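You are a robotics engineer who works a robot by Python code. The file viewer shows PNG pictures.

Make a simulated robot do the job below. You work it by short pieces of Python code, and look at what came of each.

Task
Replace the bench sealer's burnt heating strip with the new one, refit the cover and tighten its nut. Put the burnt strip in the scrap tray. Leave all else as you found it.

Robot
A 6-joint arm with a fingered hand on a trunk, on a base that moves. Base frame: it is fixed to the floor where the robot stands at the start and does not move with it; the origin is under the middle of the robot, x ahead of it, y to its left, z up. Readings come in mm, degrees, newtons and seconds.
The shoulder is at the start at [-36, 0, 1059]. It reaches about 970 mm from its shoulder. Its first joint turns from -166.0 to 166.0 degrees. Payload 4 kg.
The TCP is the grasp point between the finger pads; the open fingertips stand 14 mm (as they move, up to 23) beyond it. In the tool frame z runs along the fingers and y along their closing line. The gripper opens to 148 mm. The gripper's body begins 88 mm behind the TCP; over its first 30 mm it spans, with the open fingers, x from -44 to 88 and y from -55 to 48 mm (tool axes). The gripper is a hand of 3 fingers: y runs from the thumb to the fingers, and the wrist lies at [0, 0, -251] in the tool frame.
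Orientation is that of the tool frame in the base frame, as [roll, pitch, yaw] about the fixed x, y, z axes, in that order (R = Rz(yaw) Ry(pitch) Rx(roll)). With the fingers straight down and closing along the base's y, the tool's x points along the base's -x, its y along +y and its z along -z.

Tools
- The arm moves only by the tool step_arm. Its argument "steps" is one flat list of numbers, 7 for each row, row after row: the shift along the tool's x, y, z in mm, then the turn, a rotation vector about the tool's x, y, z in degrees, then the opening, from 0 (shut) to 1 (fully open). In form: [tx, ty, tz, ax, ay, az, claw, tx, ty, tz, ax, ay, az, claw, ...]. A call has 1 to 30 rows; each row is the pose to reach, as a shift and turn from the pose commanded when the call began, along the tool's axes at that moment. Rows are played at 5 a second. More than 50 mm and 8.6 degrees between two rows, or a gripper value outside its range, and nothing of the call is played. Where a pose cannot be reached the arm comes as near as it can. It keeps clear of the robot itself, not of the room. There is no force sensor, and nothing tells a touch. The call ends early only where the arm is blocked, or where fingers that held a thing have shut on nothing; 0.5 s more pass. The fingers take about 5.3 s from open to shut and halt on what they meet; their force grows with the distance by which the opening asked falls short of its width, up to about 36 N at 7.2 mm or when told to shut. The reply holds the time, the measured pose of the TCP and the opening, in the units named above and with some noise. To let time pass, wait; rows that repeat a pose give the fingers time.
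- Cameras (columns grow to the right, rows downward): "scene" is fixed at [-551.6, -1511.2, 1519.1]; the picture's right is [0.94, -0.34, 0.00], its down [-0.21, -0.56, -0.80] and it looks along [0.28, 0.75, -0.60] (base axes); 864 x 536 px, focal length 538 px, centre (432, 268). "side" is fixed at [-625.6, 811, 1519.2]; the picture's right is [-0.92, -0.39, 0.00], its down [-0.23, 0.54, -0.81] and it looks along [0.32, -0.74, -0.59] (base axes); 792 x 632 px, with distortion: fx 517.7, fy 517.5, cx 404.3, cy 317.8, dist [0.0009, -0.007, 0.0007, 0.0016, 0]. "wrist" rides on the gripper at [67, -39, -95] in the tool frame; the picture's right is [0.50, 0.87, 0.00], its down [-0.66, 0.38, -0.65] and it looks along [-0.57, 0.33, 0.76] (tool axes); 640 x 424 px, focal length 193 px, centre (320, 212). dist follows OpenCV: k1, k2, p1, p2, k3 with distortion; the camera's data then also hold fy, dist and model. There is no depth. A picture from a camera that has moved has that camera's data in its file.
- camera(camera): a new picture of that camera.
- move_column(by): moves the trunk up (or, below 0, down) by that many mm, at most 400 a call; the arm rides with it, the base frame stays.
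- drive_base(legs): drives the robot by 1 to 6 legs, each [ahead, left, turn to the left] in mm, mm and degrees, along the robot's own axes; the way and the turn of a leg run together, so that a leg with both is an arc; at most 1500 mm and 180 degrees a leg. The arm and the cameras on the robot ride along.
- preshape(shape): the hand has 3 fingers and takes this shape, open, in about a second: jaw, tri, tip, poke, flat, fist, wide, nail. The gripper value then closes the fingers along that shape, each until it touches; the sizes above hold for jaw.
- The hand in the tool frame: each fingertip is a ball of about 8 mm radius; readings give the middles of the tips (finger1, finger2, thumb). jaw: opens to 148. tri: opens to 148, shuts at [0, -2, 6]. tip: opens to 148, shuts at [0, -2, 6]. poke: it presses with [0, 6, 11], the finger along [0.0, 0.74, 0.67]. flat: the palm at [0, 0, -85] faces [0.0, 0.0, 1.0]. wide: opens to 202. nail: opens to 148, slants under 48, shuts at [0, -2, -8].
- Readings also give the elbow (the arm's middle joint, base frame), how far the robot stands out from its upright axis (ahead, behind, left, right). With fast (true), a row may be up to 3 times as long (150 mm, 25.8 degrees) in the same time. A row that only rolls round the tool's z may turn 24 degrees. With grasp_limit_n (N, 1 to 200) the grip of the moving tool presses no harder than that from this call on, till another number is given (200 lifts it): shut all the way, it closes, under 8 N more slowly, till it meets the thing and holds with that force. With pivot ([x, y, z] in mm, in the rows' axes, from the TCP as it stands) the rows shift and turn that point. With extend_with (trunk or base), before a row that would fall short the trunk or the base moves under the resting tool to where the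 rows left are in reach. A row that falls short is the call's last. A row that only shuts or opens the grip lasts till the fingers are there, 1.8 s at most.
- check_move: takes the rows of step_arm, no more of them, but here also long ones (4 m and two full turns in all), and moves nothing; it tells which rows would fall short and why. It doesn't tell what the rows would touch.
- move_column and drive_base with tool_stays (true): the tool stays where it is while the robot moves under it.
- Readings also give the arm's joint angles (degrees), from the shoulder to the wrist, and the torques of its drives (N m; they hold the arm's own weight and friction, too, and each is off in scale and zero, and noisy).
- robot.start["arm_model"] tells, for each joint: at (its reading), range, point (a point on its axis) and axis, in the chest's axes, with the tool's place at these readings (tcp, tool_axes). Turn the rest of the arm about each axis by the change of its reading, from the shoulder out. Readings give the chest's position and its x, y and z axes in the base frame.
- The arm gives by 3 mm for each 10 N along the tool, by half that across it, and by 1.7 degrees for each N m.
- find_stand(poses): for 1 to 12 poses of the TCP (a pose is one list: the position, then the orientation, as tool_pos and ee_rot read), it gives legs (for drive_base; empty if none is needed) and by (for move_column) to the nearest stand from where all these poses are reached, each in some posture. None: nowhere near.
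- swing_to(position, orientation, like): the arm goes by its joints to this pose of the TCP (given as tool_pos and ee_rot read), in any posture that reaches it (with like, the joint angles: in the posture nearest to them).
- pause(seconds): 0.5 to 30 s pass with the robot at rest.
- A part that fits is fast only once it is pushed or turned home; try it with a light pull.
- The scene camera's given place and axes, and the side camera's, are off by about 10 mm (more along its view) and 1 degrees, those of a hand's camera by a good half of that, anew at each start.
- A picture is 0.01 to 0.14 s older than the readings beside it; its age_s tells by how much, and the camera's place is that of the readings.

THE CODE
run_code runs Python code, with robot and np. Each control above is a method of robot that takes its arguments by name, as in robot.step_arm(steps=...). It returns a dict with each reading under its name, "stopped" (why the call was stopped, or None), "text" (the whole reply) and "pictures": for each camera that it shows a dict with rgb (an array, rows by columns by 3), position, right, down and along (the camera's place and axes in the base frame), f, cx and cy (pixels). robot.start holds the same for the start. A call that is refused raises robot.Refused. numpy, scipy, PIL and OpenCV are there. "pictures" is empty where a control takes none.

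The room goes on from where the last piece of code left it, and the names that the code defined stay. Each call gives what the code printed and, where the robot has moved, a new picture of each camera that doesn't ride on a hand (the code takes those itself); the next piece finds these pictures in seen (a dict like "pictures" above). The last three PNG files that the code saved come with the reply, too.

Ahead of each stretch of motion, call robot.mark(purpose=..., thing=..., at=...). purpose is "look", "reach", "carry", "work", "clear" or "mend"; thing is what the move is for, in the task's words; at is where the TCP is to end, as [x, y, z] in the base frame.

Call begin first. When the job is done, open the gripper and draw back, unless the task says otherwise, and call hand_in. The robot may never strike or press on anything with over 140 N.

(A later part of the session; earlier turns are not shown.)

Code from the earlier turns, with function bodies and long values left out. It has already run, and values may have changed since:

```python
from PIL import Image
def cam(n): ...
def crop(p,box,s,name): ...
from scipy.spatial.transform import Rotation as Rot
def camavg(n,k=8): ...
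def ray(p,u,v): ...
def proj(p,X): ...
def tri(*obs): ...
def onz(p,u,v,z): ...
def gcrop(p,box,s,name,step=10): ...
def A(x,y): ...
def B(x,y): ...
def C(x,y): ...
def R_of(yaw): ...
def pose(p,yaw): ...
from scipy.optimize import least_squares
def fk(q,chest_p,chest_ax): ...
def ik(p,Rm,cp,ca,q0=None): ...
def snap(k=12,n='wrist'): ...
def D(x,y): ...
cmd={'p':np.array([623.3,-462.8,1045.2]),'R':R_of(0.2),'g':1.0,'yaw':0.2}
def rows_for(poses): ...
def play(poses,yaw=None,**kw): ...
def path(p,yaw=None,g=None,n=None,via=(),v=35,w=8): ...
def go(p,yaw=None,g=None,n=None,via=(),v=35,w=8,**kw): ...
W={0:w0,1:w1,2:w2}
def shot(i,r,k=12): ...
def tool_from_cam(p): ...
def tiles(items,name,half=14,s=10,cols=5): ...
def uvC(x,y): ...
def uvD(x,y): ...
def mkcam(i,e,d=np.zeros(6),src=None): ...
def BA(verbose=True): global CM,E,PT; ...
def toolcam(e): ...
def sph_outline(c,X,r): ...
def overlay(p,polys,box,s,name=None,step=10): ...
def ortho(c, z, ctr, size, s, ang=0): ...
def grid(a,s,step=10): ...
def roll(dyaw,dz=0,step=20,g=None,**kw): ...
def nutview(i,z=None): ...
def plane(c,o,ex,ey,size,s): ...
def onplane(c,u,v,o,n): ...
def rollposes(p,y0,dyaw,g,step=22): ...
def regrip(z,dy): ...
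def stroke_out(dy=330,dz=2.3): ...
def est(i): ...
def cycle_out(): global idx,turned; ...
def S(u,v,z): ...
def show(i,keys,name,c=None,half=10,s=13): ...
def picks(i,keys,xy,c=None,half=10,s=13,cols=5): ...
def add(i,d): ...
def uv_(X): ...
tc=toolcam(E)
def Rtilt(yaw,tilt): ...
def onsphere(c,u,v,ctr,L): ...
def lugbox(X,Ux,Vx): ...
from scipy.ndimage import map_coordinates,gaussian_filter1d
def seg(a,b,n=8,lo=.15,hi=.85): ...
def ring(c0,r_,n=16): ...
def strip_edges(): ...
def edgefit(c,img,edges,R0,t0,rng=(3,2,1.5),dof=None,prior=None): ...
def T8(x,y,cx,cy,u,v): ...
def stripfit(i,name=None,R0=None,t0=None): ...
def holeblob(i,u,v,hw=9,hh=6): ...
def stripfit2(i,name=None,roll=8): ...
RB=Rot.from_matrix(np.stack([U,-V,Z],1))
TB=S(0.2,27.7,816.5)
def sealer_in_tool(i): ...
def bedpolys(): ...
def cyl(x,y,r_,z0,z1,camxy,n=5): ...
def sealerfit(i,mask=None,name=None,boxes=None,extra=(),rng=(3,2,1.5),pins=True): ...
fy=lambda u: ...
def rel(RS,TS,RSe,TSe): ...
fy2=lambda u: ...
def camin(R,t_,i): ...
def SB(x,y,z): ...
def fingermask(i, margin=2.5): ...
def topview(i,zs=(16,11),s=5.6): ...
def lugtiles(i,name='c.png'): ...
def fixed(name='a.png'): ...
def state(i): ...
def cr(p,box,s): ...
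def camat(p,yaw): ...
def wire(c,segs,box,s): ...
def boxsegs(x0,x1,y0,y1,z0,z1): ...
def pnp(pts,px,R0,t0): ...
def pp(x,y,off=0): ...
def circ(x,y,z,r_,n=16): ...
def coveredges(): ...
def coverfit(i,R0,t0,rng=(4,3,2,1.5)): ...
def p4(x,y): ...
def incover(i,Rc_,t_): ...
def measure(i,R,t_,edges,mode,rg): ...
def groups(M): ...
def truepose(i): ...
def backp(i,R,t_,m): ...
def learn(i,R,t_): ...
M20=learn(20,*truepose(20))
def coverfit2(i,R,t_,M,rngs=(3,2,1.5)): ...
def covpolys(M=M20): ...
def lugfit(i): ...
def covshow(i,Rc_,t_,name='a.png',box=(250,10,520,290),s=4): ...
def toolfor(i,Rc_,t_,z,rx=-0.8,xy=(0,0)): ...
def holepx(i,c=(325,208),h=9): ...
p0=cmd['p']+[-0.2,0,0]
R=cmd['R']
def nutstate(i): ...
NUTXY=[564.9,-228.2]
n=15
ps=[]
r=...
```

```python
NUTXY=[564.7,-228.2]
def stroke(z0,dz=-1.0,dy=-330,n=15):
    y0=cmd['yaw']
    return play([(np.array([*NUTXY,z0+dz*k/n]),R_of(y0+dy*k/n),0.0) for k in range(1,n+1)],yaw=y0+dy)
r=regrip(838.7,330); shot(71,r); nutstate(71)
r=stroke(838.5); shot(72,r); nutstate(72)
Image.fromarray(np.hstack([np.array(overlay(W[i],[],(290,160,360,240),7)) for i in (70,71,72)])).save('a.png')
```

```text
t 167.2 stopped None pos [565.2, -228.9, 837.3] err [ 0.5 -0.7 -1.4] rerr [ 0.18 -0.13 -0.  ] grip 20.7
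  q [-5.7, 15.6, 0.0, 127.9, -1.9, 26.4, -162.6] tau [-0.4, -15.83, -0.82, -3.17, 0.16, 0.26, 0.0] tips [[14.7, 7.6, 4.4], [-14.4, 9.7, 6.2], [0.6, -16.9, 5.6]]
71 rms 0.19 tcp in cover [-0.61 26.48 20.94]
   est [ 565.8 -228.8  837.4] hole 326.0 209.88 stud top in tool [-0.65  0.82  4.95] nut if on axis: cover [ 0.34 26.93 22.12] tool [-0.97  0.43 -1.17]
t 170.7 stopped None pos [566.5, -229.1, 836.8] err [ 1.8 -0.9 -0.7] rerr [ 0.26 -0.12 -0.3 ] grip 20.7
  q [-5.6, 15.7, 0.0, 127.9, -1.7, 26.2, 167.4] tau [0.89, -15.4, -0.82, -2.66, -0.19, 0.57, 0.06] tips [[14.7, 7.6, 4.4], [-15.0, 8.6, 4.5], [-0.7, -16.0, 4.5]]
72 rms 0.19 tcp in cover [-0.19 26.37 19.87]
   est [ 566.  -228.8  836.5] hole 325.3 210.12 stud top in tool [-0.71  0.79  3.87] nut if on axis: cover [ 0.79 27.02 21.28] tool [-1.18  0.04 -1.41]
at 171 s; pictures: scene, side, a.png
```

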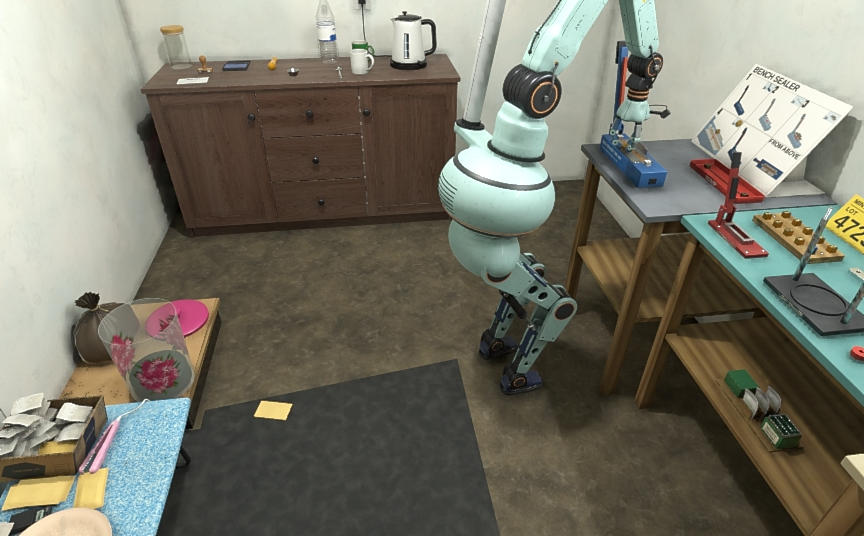

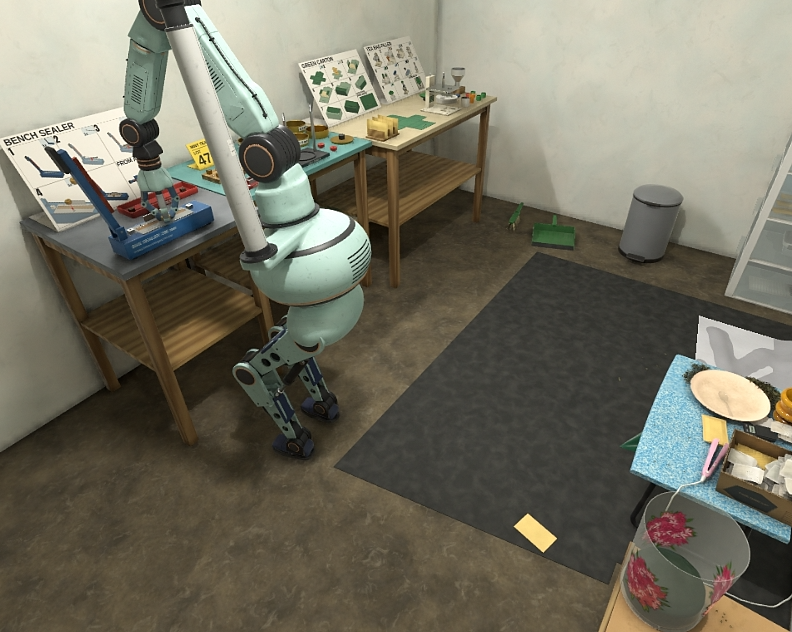

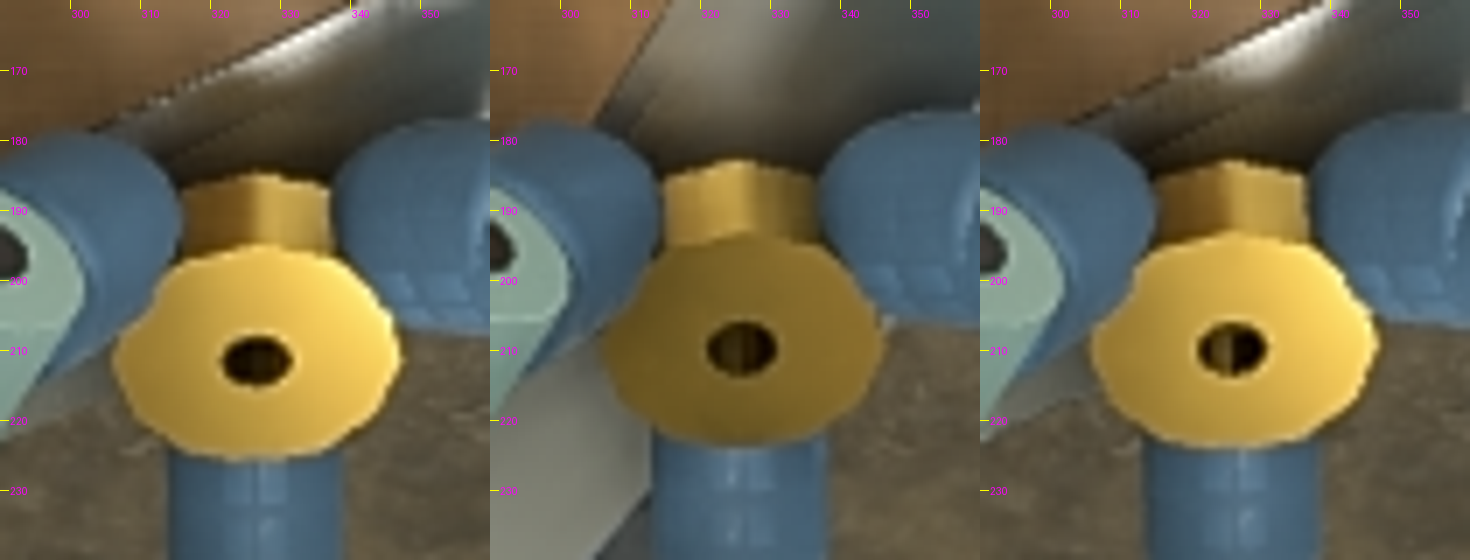

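```python
NUTXY=[564.6,-228.2]
r=regrip(837.8,330); shot(73,r); nutstate(73)
r=stroke(837.6); shot(74,r); nutstate(74)
if r['stopped'] is None and abs(r['joint torques'][6])<0.2:
    r=regrip(836.9,330); shot(75,r); nutstate(75)
    r=stroke(836.8); shot(76,r); nutstate(76)
    Image.fromarray(np.vstack([np.hstack([np.array(overlay(W[i],[],(290,170,360,240),7)) for i in row]) for row in ((73,74,75),(76,9,5))])).save('a.png')
```

```text
t 176.0 stopped None pos [566.1, -229.3, 837.3] err [ 1.5 -1.1 -0.5] rerr [-0.1   0.02  0.  ] grip 19.2
  q [-5.8, 15.8, 0.0, 127.7, -2.5, 26.7, -161.9] tau [0.75, -14.72, -0.8, -3.63, 0.06, 0.04, -0.05] tips [[14.9, 8.7, 4.4], [-15.4, 9.1, 5.6], [-0.7, -16.8, 6.2]]
73 rms 0.21 tcp in cover [-0.61 26.82 20.56]
   est [ 565.8 -229.3  836.9] hole 325.51 209.32 stud top in tool [-0.65  0.5   4.56] nut if on axis: cover [ 0.35 26.92 21.39] tool [-0.95  0.08 -0.83]
t 179.5 stopped None pos [566.7, -229.5, 835.4] err [ 2.1 -1.3 -1.2] rerr [ 0.22 -0.03 -0.2 ] grip 20.2
  q [-5.6, 15.9, 0.0, 127.9, -1.6, 26.3, 167.2] tau [-0.28, -15.02, -0.84, -3.1, 0.1, 0.62, 0.04] tips [[14.2, 8.7, 5.0], [-14.6, 8.3, 5.5], [-0.6, -16.9, 5.9]]
74 rms 0.17 tcp in cover [-0.42 26.63 19.02]
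   est [ 565.9 -228.8  835.2] hole 324.87 210.58 stud top in tool [-0.76  0.43  3.02] nut if on axis: cover [ 0.76 27.04 21.03] tool [-1.22 -0.28 -2.01]
t 185.2 stopped None pos [567.0, -229.3, 835.5] err [ 2.4 -1.1 -1.4] rerr [ 0.02  0.1  -0.2 ] grip 21.1
  q [-5.8, 15.9, 0.0, 127.8, -2.3, 26.4, -161.8] tau [0.15, -14.7, -0.83, -2.9, 0.25, 0.52, -0.05] tips [[15.0, 9.1, 5.0], [-15.5, 9.3, 5.3], [-0.8, -16.1, 5.8]]
75 rms 0.23 tcp in cover [-0.27 26.44 19.1 ]
   est [ 566.3 -228.8  835.5] hole 326.3 209.57 stud top in tool [-0.3   0.9   3.11] nut if on axis: cover [ 0.36 26.9  20.29] tool [-0.64  0.46 -1.19]
t 188.6 stopped None pos [566.1, -228.2, 835.0] err [ 1.5  0.  -0.8] rerr [ 0.23 -0.34 -0.2 ] grip 21.2
  q [-5.7, 15.9, 0.0, 128.1, -2.0, 25.7, 167.8] tau [1.35, -15.06, -0.79, -2.43, -0.25, 0.49, -0.04] tips [[14.8, 8.1, 4.6], [-14.7, 9.4, 4.6], [-0.8, -16.1, 5.8]]
76 rms 0.16 tcp in cover [ 0.21 26.68 18.06]
   est [ 566.2 -228.5  834.6] hole 325.33 210.43 stud top in tool [-0.21  0.73  2.06] nut if on axis: cover [ 0.99 26.93 20.31] tool [-0.79 -0.2  -2.25]
at 189 s; pictures: scene, side, a.png
```

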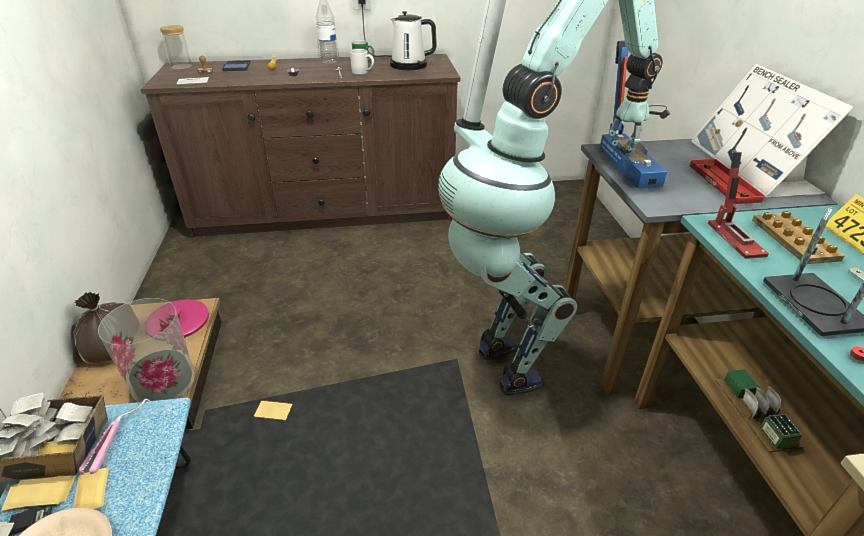

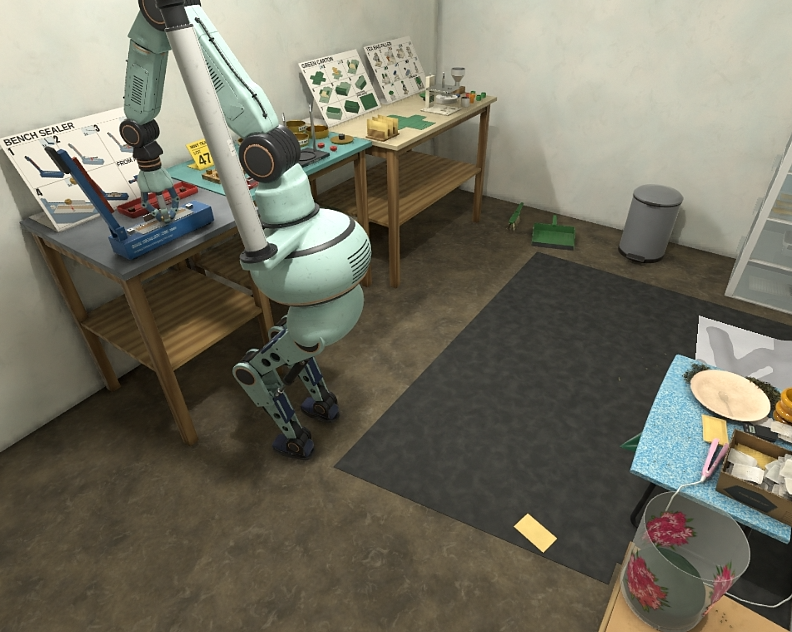

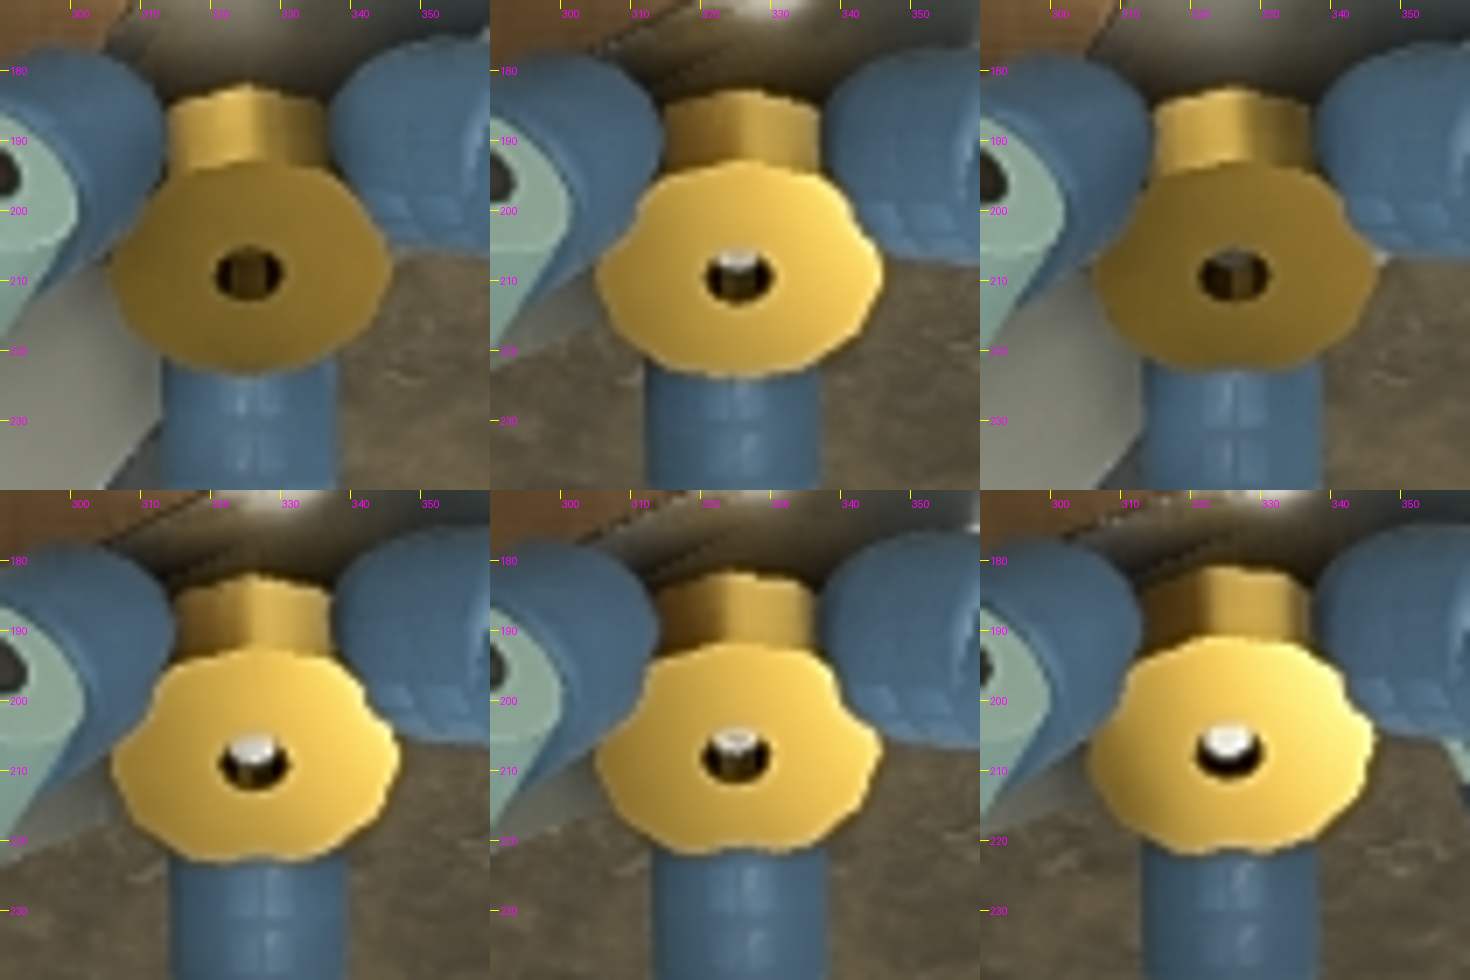

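```python
NUTXY=[564.9,-228.1]
r=regrip(836.2,330); shot(77,r); nutstate(77)
done=0
for dy,n in [(-88,4),(-44,2),(-30,2),(-30,2),(-30,2),(-30,2),(-30,2)]:
    r=stroke(cmd['p'][2],dy/360,dy,n); done+=dy
    rz=(Rot.from_euler('xyz',r['ee_rot'],degrees=True)*cmd['R'].inv()).as_rotvec(degrees=True)[2]
    print('>>',done,'tau7',r['joint torques'][6],'rz',round(rz,2))
    if r['stopped'] or abs(r['joint torques'][6])>0.2 or rz>1.0: break
shot(78,r)
Image.fromarray(np.hstack([np.array(overlay(W[i],[],(290,170,360,240),7)) for i in (77,78,5)])).save('a.png'); crop(W[78],(0,0,640,424),2,'b.png')
```

```text
t 194.1 stopped None pos [564.1, -228.9, 836.5] err [-0.8 -0.8  0.3] rerr [-0.12 -0.08 -0.1 ] grip 19.3
  q [-5.9, 15.8, 0.0, 127.9, -2.5, 26.3, -161.6] tau [0.35, -14.88, -0.9, -3.52, 0.18, 0.16, -0.05] tips [[14.9, 7.9, 5.7], [-15.1, 8.8, 5.9], [0.6, -16.7, 6.1]]
77 rms 0.24 tcp in cover [-0.35 27.29 19.46]
   est [ 564.8 -228.6  836.4] hole 324.92 208.79 stud top in tool [-0.37  0.07  3.46] nut if on axis: cover [ 0.41 26.82 20.3 ] tool [-0.74 -0.48 -0.85]
t 195.5 stopped None pos [564.4, -228.8, 836.1] err [-0.5 -0.7  0.1] rerr [ 0.1  -0.01  0.2 ] grip 19.9
  q [-5.8, 15.9, 0.0, 127.9, -2.4, 26.2, -74.1] tau [0.57, -15.91, -0.72, -4.23, 0.15, -0.01, 0.04] tips [[14.6, 8.4, 5.4], [-15.1, 8.8, 5.9], [-0.1, -16.8, 5.2]]
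>> -88 tau7 0.04 rz 0.2
t 196.4 stopped None pos [564.4, -228.7, 836.0] err [-0.5 -0.6  0.2] rerr [-0.02 -0.14  0.1 ] grip 19.8
  q [-5.9, 15.9, 0.0, 127.9, -2.5, 26.1, -29.9] tau [1.01, -15.6, -0.75, -3.88, 0.22, 0.03, 0.01] tips [[13.5, 7.5, 5.2], [-15.1, 8.8, 5.9], [-0.1, -16.8, 5.2]]
>> -132 tau7 0.01 rz 0.1
t 197.3 stopped None pos [564.4, -228.8, 836.0] err [-0.5 -0.7  0.2] rerr [-0.07 -0.21  0.1 ] grip 19.8
  q [-6.0, 15.9, 0.0, 128.0, -2.9, 26.0, 0.5] tau [-0.22, -15.01, -0.95, -2.75, 0.54, 0.32, 0.03] tips [[15.1, 8.8, 4.8], [-13.3, 9.7, 6.1], [-0.1, -16.8, 5.2]]
>> -162 tau7 0.03 rz 0.1
t 198.1 stopped None pos [564.2, -230.4, 835.1] err [-0.7 -2.3 -0.6] rerr [ 0.2 -0.3  0.1] grip 20.4
  q [-5.6, 15.8, 0.0, 128.2, -2.1, 25.7, 29.5] tau [-0.77, -16.01, -0.81, -3.84, 0.88, 0.0, 0.16] tips [[18.3, 4.8, 4.4], [-10.6, 12.0, 4.1], [-0.1, -16.8, 5.2]]
>> -192 tau7 0.16 rz 0.1
t 199.0 stopped None pos [565.9, -228.5, 835.2] err [ 1.  -0.4 -0.4] rerr [ 0.06 -0.08  0.3 ] grip 19.7
  q [-5.9, 16.1, 0.0, 127.8, -2.3, 26.1, 59.7] tau [0.56, -16.57, -0.87, -3.96, 0.36, -0.07, 0.17] tips [[17.4, 0.9, 3.8], [-8.8, 15.2, 5.1], [-0.8, -16.0, 5.6]]
>> -222 tau7 0.17 rz 0.3
t 199.9 stopped None pos [567.8, -226.8, 834.2] err [ 2.9  1.3 -1.3] rerr [ 0.13 -0.18  0.1 ] grip 18.9
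  q [-5.9, 16.3, 0.0, 127.5, -2.0, 26.0, 89.7] tau [2.9, -14.67, -0.7, -0.29, -0.38, 1.92, 0.16] tips [[14.6, -1.8, 3.2], [-7.3, 18.5, 4.2], [0.0, -15.0, 4.1]]
>> -252 tau7 0.16 rz 0.1
t 200.8 stopped None pos [566.5, -228.7, 835.0] err [ 1.6 -0.6 -0.4] rerr [ 0.15 -0.17 -0.1 ] grip 11.4
  q [-5.7, 15.9, 0.0, 127.8, -1.8, 26.0, 119.5] tau [0.8, -13.3, -0.91, -0.55, 0.21, 0.95, -0.01] tips [[7.7, -4.7, 0.2], [8.8, 8.0, -5.1], [0.2, -9.0, 2.9]]
>> -282 tau7 -0.01 rz -0.1
at 201 s; pictures: scene, side, a.png, b.png
```

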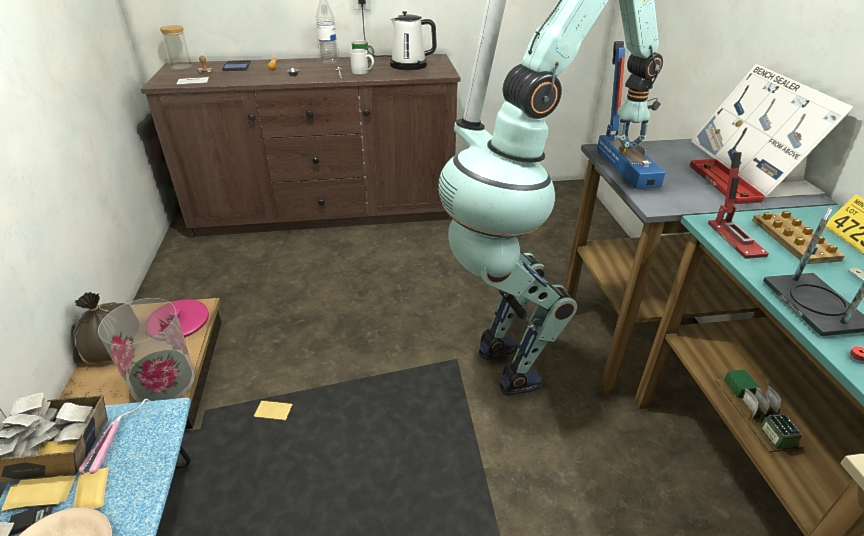

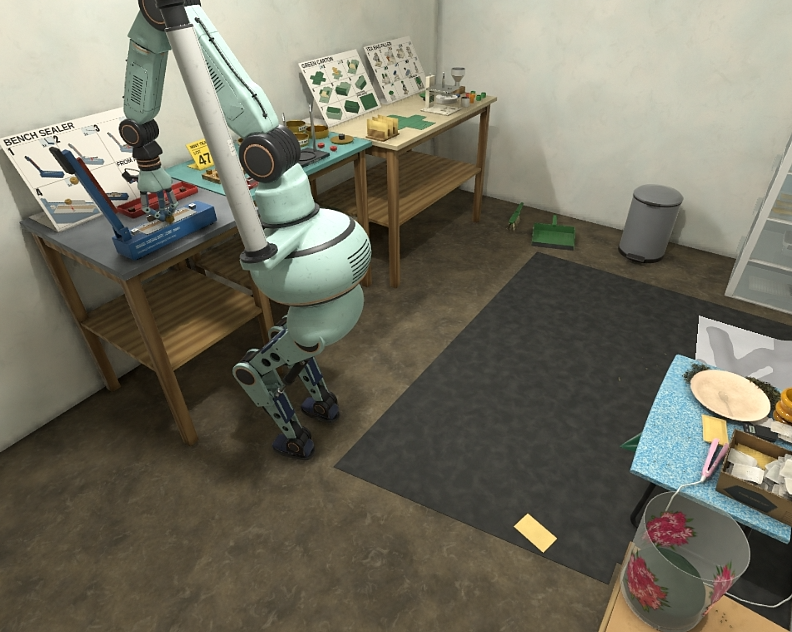

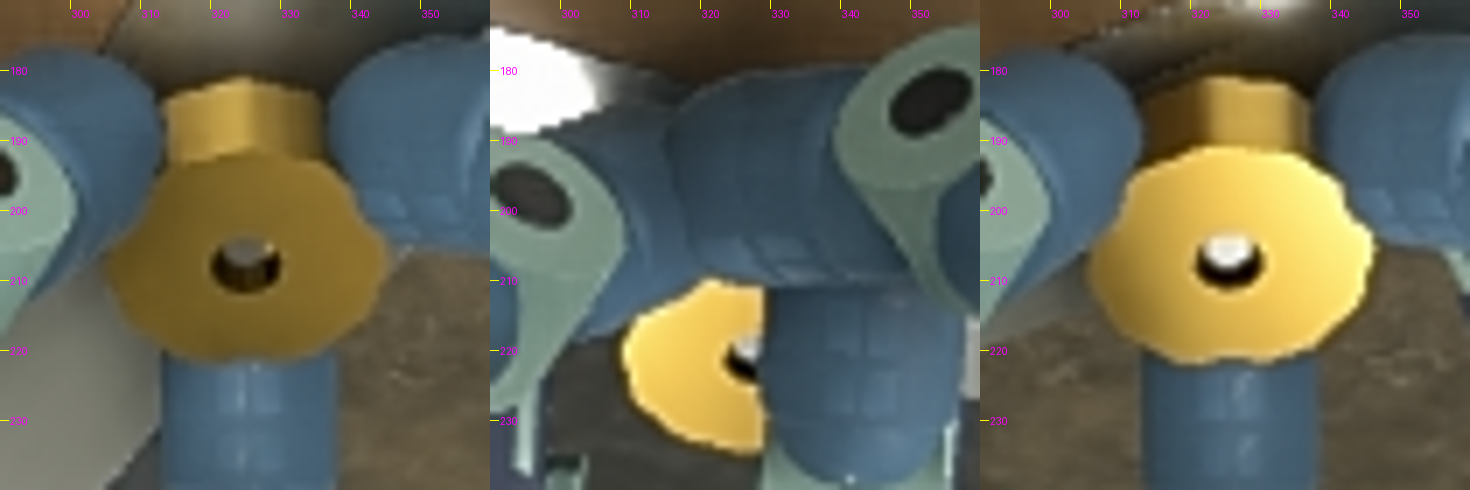

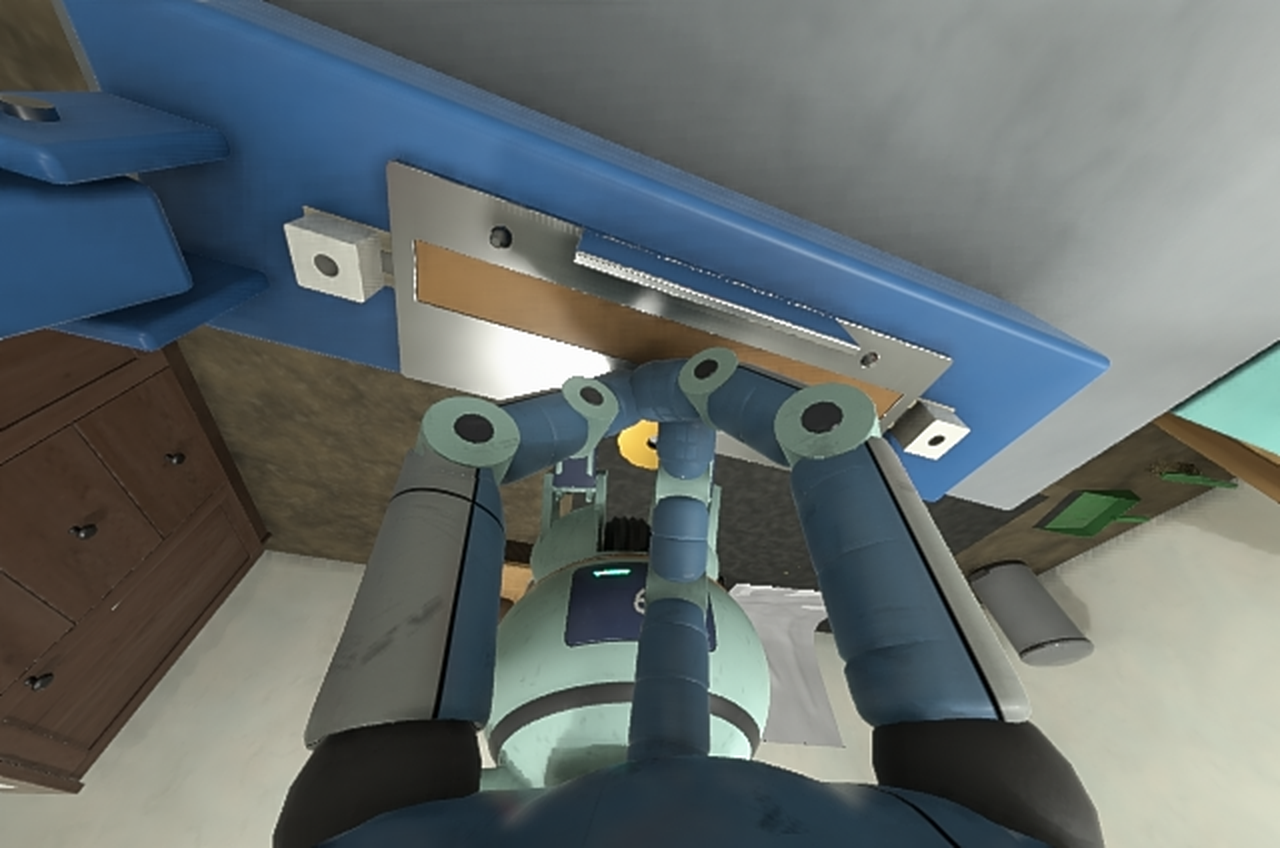

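```python
def h2(x,y): return (x/2,y/2)
Ra,ta=truepose(78)
Rr,tr,res=pnp([(60,-16.9,3),(-60,-16.9,3),(82.14,-8.97,3),(82.14,9.07,3),(-82.2,-8.97,3),(88,-25.7,3),(-88,-25.7,3),(88,39.1,3)],[h2(501,236),h2(869,358),h2(416,240),h2(419,301),h2(900,392),h2(387,160),h2(953,358),h2(402,376)],Ra,ta); print(res)
Rr,tr=coverfit2(78,Rr,tr,M20,(3,2,1.5,1.2)); Rs,ts=incover(78,Rr,tr); print('stud in tool',Rr.apply([0,27.4,19])+tr)
fixed('b.png'); overlay(W[78],[proj(tc,Rr.apply(q)+tr) for q in covpolys()],(130,60,500,270),4,'a.png')
```

```text
[ 0.8  0.5 -0.9 -0.3 -0.2 -0.4 -0.6 -0.2  1.2  0.1 -0.2  0.1 -0.3  0.1
  0.3 -0.1]
78 rms 0.25 tcp in cover [ 5.98 15.91 19.35]
78 cover in sealer: rot [-0.03  0.02  0.54] t [-4.36  9.91 -0.6 ] holes [array([-4.2 ,  9.35, -0.57]), array([-4.21, 10.48, -0.62]), array([-4.62,  9.91, -0.62])]
stud in tool [-10.13769115   8.06416542   0.29362506]
at 201 s; pictures: b.png, a.png
```

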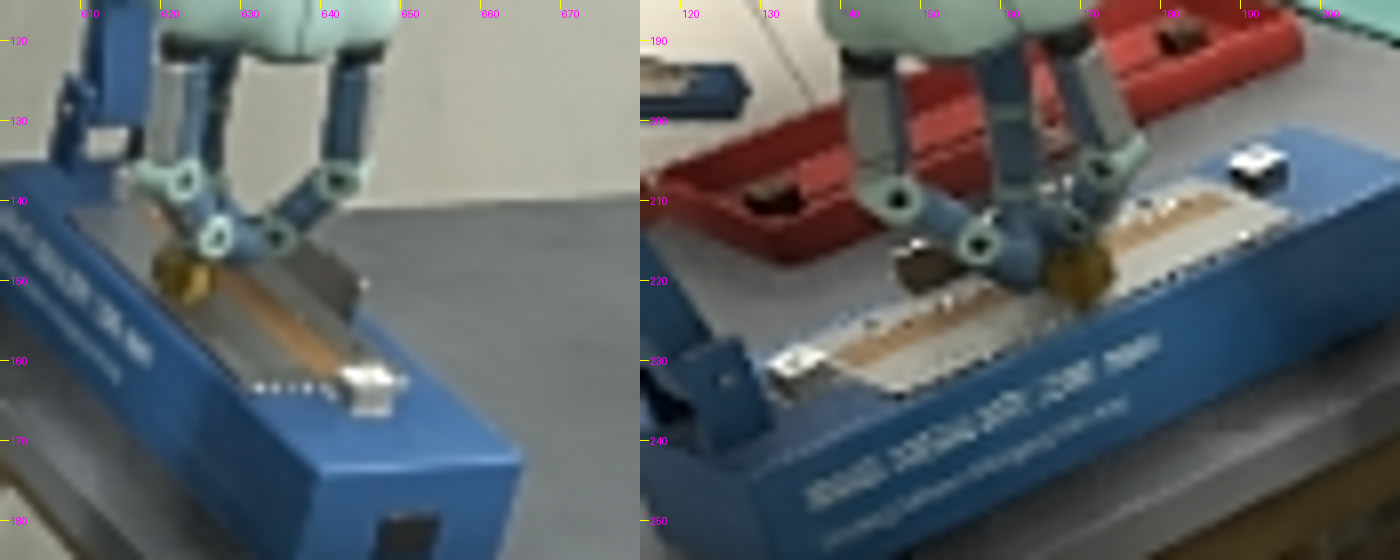

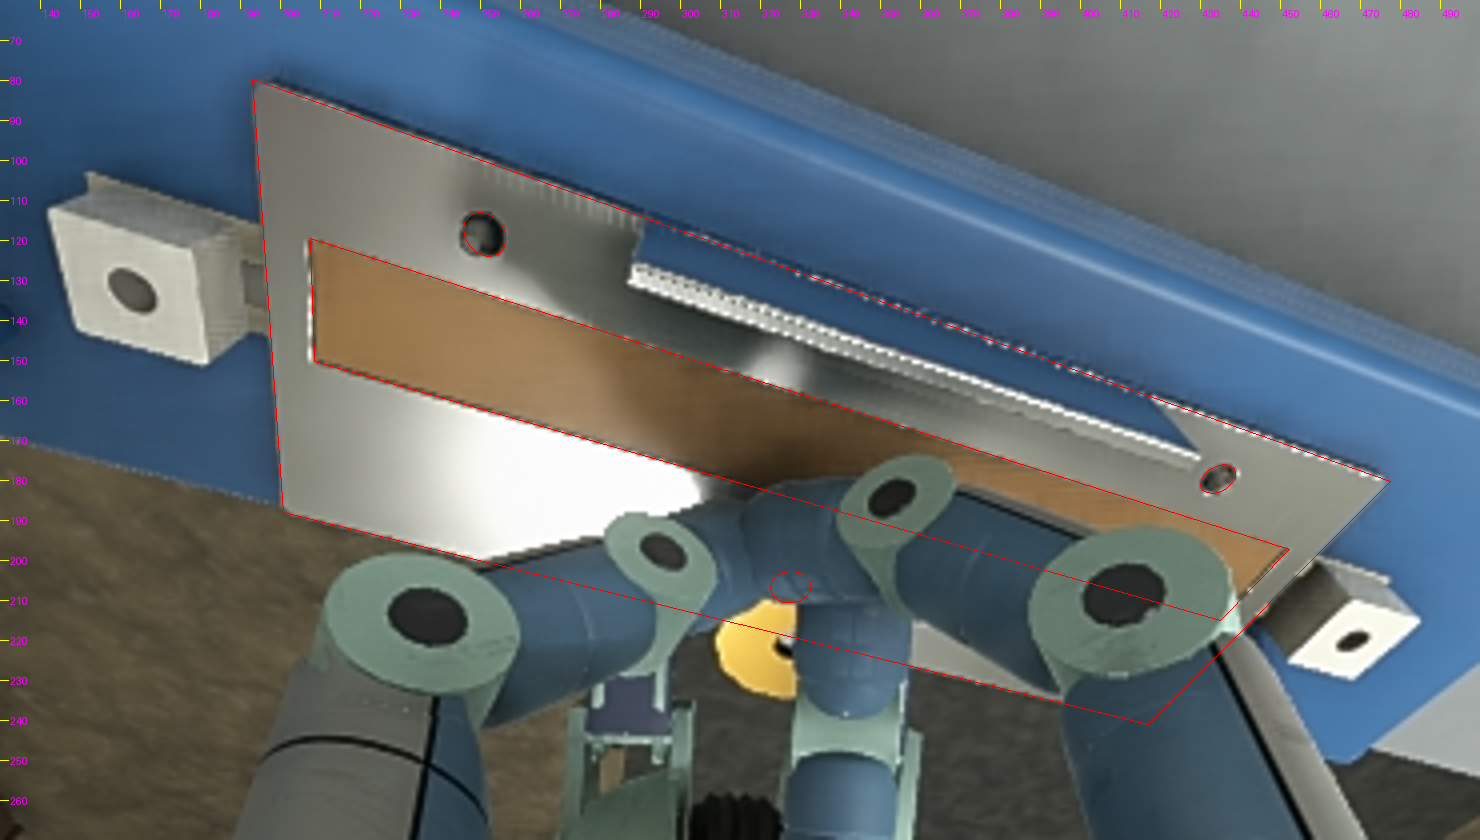

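```python
NEW=TB+RB.apply(Rs.apply([0,27.4,0])+ts); print(NEW)
p0=cmd['p'].copy(); R=cmd['R']; pt=np.array([NEW[0]-0.3,NEW[1]+0.6,862.])
robot.mark(purpose='mend',thing='nut',at=pt.round(1).tolist())
r=play([(p0+[0,0,5],R,0.05),(p0+[0,0,13],R,0.12),((p0+pt)/2+[0,0,9],R,0.19),(pt,R,0.25)])
shot(79,r)
TB0,RB0=TB.copy(),RB
def pose2(i):
    tR=tool_from_cam(W[i])[1]; return tR.inv()*RB*Rs,tR.inv().apply(TB+RB.apply(ts*[1,1,0])-est(i))
Rr,tr=coverfit2(79,*pose2(79),M20,(4,3,2,1.5,1.2)); incover(79,Rr,tr); print('stud in tool',Rr.apply([0,27.4,19])+tr)
R4,t4=coverfit2(4,*truepose(4),M20,(4,3,2,1.5,1.2))
Image.fromarray(np.vstack([np.hstack([np.array(overlay(W[i],[],(295,155,355,215),11)) for i in (4,79)]),np.hstack([grid(ortho(camin(a,b,i),19,(0,27.4),(44,44),15,0),15,5) for i,a,b in ((4,R4,t4),(79,Rr,tr))])])).save('a.png'); crop(W[79],(0,0,640,424),2,'b.png')
```

```text
[ 554.48677578 -231.77069728  815.88342589]
t 202.1 stopped None pos [555.0, -232.4, 861.9] err [ 0.8 -1.2 -0.1] rerr [ 0.11 -0.26  0.  ] grip 35.6
  q [-5.4, 11.0, 0.0, 129.6, -1.5, 29.1, 118.9] tau [0.6, -14.21, -0.98, -3.9, 0.04, -0.04, -0.05] tips [[23.0, 12.7, 5.7], [-22.8, 13.1, 5.8], [0.2, -25.7, 6.0]]
79 rms 0.31 tcp in cover [ 0.67 26.61 45.4 ]
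79 cover in sealer: rot [-0.79 -0.51  0.38] t [-4.67  9.59  0.4 ] holes [array([-4.55,  9.19,  0.11]), array([-4.56,  9.99,  1.16]), array([-4.84,  9.58,  0.02])]
stud in tool [-0.38101319  0.61363559 26.41458055]
4 rms 0.31 tcp in cover [-4.000e-02  2.758e+01  4.367e+01]
at 202 s; pictures: scene, side, a.png, b.png
```

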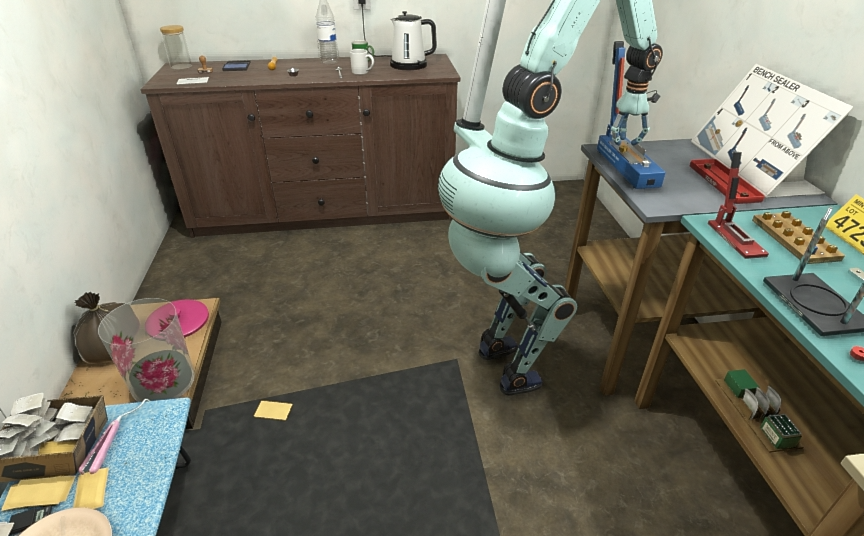

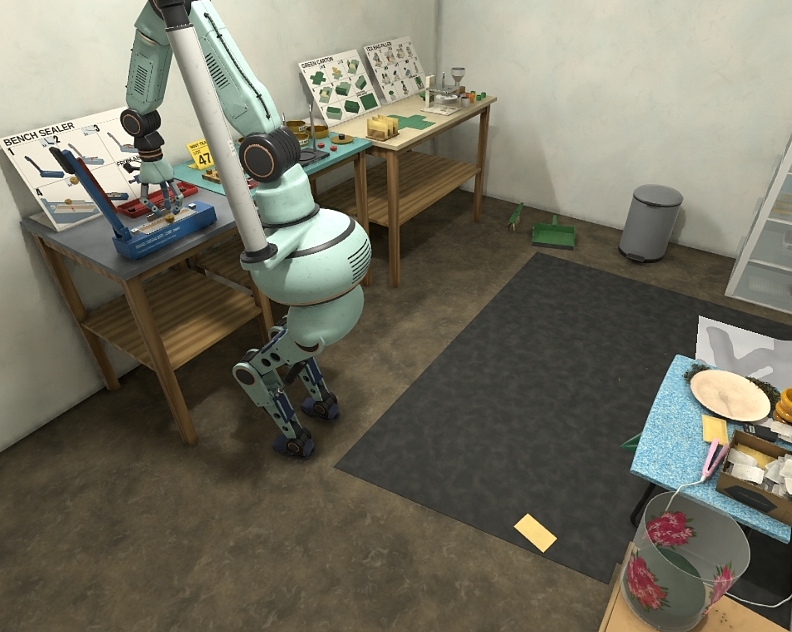

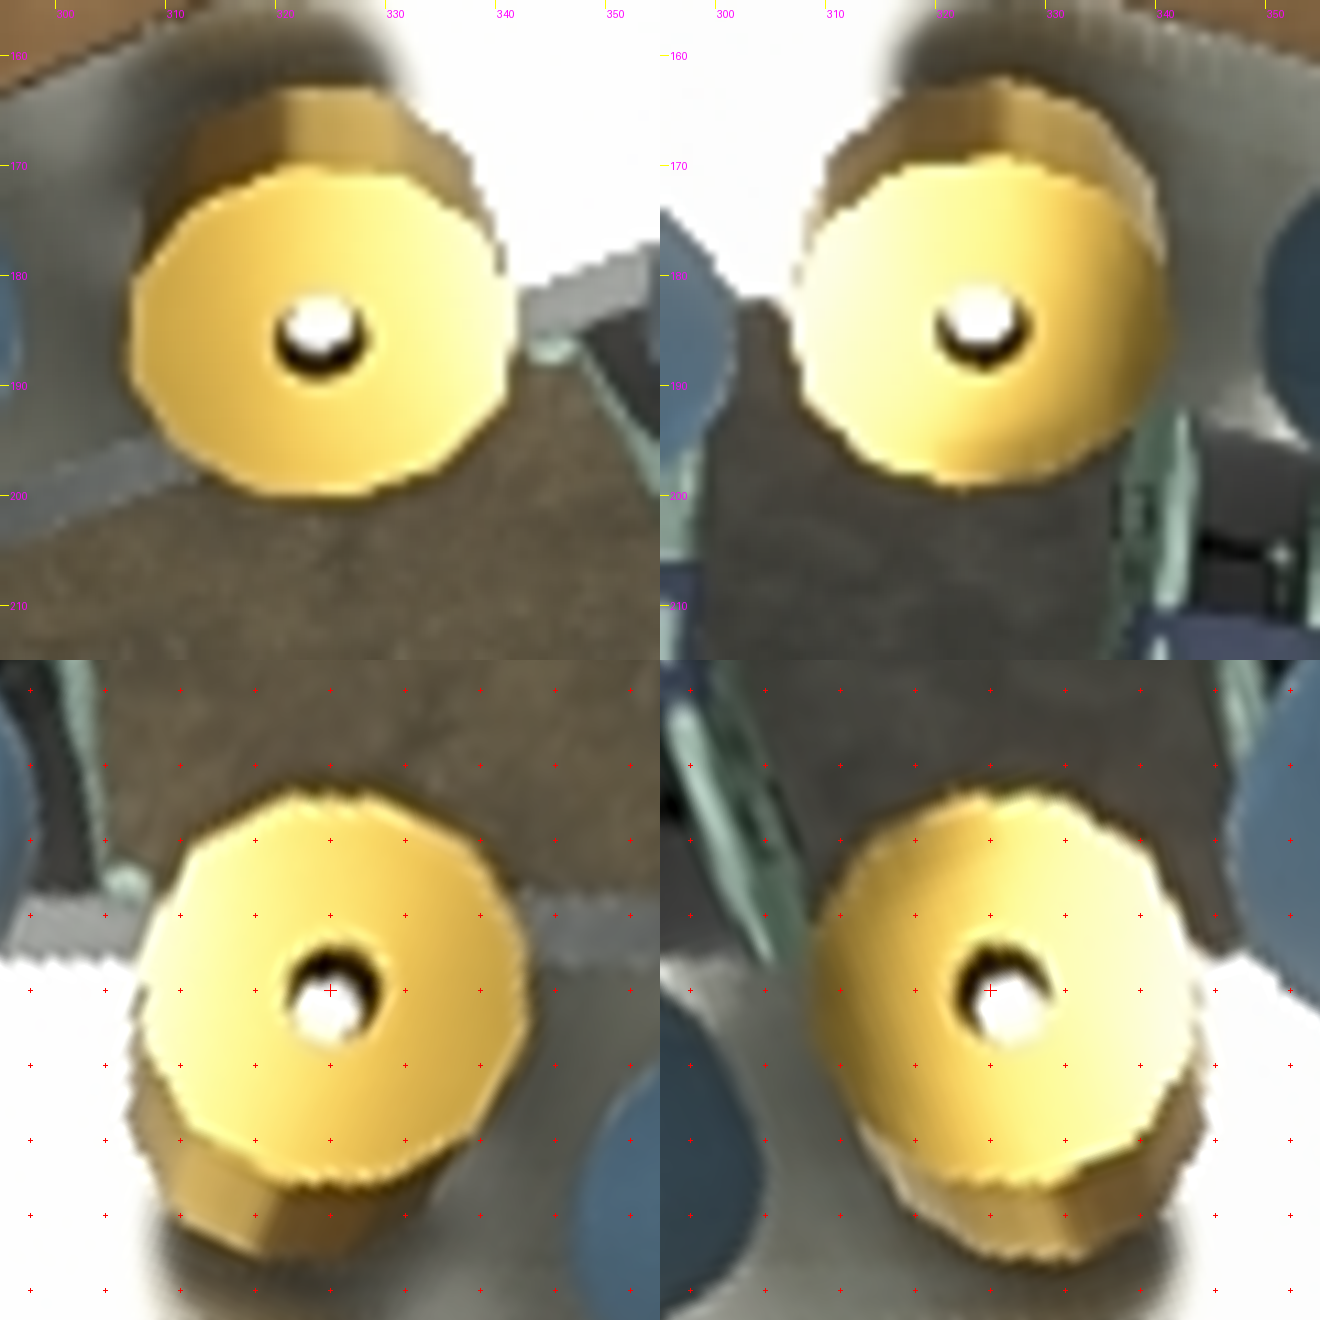

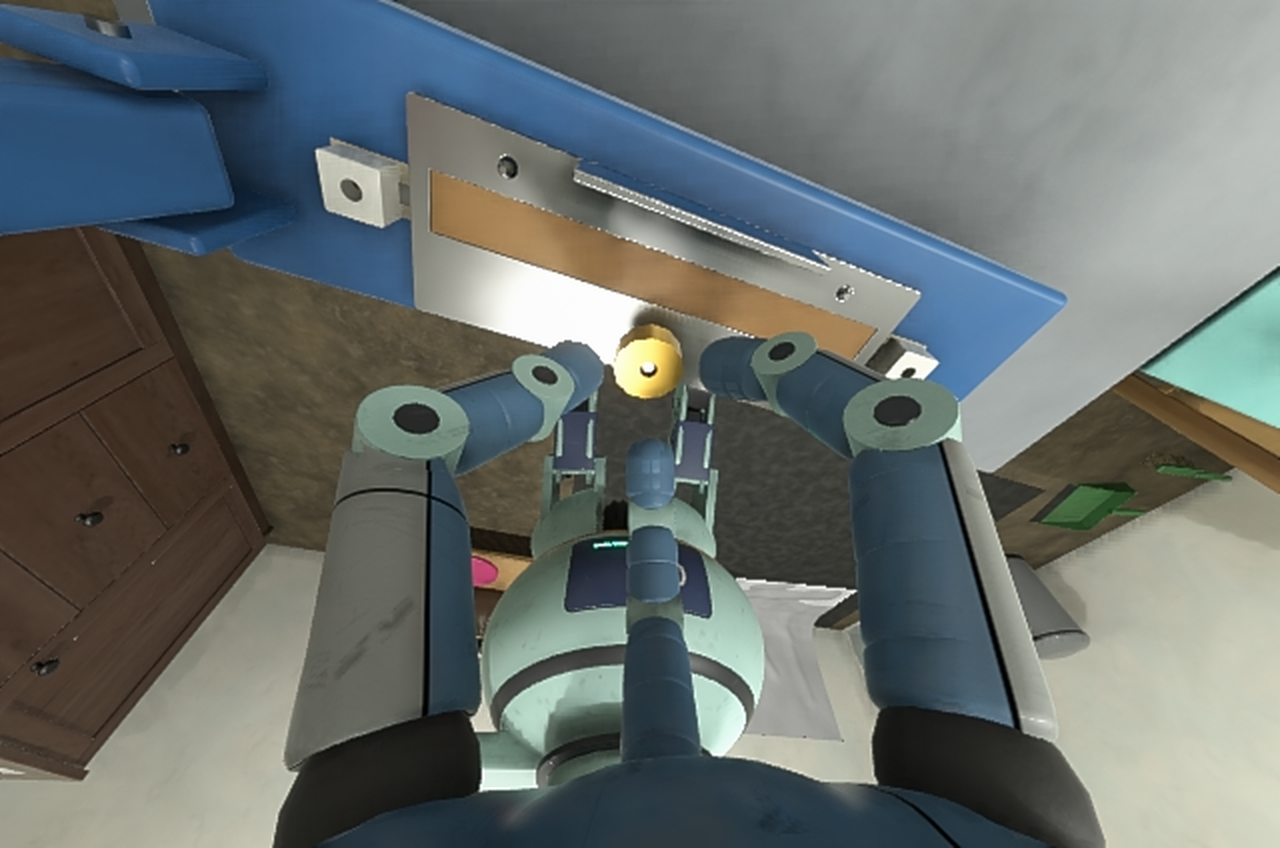

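```python
def nutangle(i,Rc_,t_,z=19.0):
    c=camin(Rc_,t_,i); img=W[i]['img']; yel=(np.minimum(img[...,0],img[...,1])-0.6*img[...,2])
    m=fingermask(i,1.0); pts=[]
    camdir=np.arctan2(*(c['position'][:2]-[0,27.4])[::-1])
    for a in np.radians(np.arange(0,360,2.)):
        rr=np.arange(10.5,15.5,.05); X=np.stack([.6+rr*np.cos(a),27.4+rr*np.sin(a),0*rr+z],1); uv=proj(c,X)
        if not m(*uv[50]): continue
        pr=map_coordinates(img[...,0],[uv[:,1]-.5,uv[:,0]-.5],order=3); g=-gaussian_filter1d(pr,6,order=1); j=g.argmax()
        if 10<j<90 and g[j]>.8: pts.append(X[j,:2])
    P=np.array(pts); best=[]
    for a0 in (0,10,20):
        def f(x):
            d=P-x[:2]; th=np.degrees(np.arctan2(d[:,1],d[:,0])); k=(th-x[2]+15)%30-15
            return np.hypot(*d.T)*np.cos(np.radians(k))-x[3]-x[4]*np.cos(2*np.radians(th))-x[5]*np.sin(2*np.radians(th))-x[6]*np.cos(3*np.radians(th))-x[7]*np.sin(3*np.radians(th))
        s=least_squares(f,[.6,27.4,a0,13,0,0,0,0],loss='soft_l1',f_scale=.1); best.append((s.cost,s.x))
    cst,x=min(best,key=lambda b:b[0]); print(i,'n',len(P),'centre',x[:2].round(2),'flat angle',round((x[2]+15)%30-15,1),'apothem',round(x[3],2),'cost',round(cst,2))
nutangle(4,R4,t4); nutangle(79,Rr,tr)
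for i,c0 in ((4,(324,185)),(79,(324,184))):
    g=W[i]['img'][c0[1]-7:c0[1]+8,c0[0]-1:c0[0]+1].mean(1); print(i,g[:,0].round(),g[:,2].round())
for i in (5,6,7): print(i,W[i]['r']['fingertips'])
```

```text
4 n 179 centre [ 0.28 27.41] flat angle 0.3 apothem 12.8 cost 0.82
79 n 159 centre [ 0.87 27.4 ] flat angle -2.5 apothem 12.83 cost 2.44
4 [253. 253. 250. 243. 255. 254. 254. 254. 216.  73.  46. 154. 254. 251.
 249.] [118. 118. 124. 148. 217. 240. 250. 254. 206.  46.   0.  55. 133. 111.
 104.]
79 [253. 253. 252. 248. 255. 254. 254. 254. 254.  95.  46. 140. 255. 253.
 252.] [150. 150. 155. 174. 222. 243. 251. 253. 252.  68.   1.  51. 155. 130.
 118.]
5 [[15.4, 7.7, 4.9], [-14.3, 7.4, 5.1], [-0.2, -17.3, 4.6]]
6 [[14.2, 8.5, 4.9], [-15.2, 8.2, 4.6], [-0.8, -17.5, 4.3]]
7 [[15.6, 9.2, 4.4], [-14.2, 9.1, 5.2], [-0.8, -17.5, 4.3]]
at 202 s; pictures: none, as the robot has not moved
```

```python
st=est(79)+tool_from_cam(W[79])[1].apply(Rr.apply([0.4,27.4,19])+tr); print(st,est(79)-cmd['p'])
NUTXY=[st[0]-0.5,st[1]+0.7]
robot.mark(purpose='mend',thing='nut',at=[round(st[0],1),round(st[1],1),835.5])
ps=path([*NUTXY,836.0],-163.6,0.25,n=5); r=play(ps+[(ps[-1][0],ps[-1][1],0.0)],yaw=-163.6)
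def splay(r):
    t_=np.array(r['fingertips']); a=np.degrees(np.arctan2(t_[:2,1],t_[:2,0])); return round(float(np.mean([30,150]-a)),1)
def state(i,r):
    shot(i,r); Rq,tq=coverfit2(i,*pose2(i),M20,(4,3,2,1.5,1.2)); incover(i,Rq,tq); print('>> splay',splay(r),'tau7',r['joint torques'][6])
    return grid(ortho(camin(Rq,tq,i),19,(0,27.4),(36,36),13,0),13,5)
ims=[state(80,r)]
robot.mark(purpose='work',thing='nut',at=[round(st[0],1),round(st[1],1),835.5])
r=stroke(836.0,0,-20,2); ims.append(state(81,r))
Image.fromarray(np.hstack([grid(ortho(camin(Rr,tr,79),19,(0,27.4),(36,36),13,0),13,5)]+ims)).save('a.png')
```

```text
[ 554.55180887 -231.77644736  835.51989518] [ 0.78358086 -0.65184956 -0.06609562]
t 205.0 stopped None pos [552.5, -231.5, 834.8] err [-1.6 -0.4 -1.2] rerr [-0.16 -0.15 -0.1 ] grip 19.7
  q [-5.6, 14.8, 0.0, 130.3, -2.7, 24.9, 81.8] tau [0.73, -15.48, -0.79, -5.29, -0.07, -0.73, 0.03] tips [[16.7, 10.8, 5.3], [-14.0, 6.9, 5.3], [-0.3, -15.7, 5.3]]
80 rms 0.22 tcp in cover [ 0.33 29.37 18.58]
80 cover in sealer: rot [0.22 0.04 0.68] t [-4.58  9.89 -0.58] holes [array([-4.38,  9.18, -0.6 ]), array([-4.39, 10.61, -0.69]), array([-4.91,  9.89, -0.47])]
>> splay -3.3 tau7 0.03
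t 205.9 stopped None pos [550.8, -232.0, 834.6] err [-3.3 -0.9 -1.4] rerr [-0.2   0.01  0.2 ] grip 19.4
  q [-5.6, 14.9, 0.0, 130.3, -2.4, 25.0, 101.3] tau [1.81, -16.35, -0.82, -7.11, -0.5, -1.15, 0.04] tips [[20.1, 6.6, 5.6], [-10.6, 10.5, 4.7], [-0.3, -15.7, 5.3]]
81 rms 0.15 tcp in cover [ 0.62 30.89 16.89]
81 cover in sealer: rot [-0.82  0.81  1.05] t [-5.31  9.42  1.35] holes [array([-4.98,  8.32,  2.45]), array([-5.01, 10.52,  0.73]), array([-5.81,  9.41,  0.96])]
>> splay 13.3 tau7 0.04
at 206 s; pictures: scene, side, a.png
```

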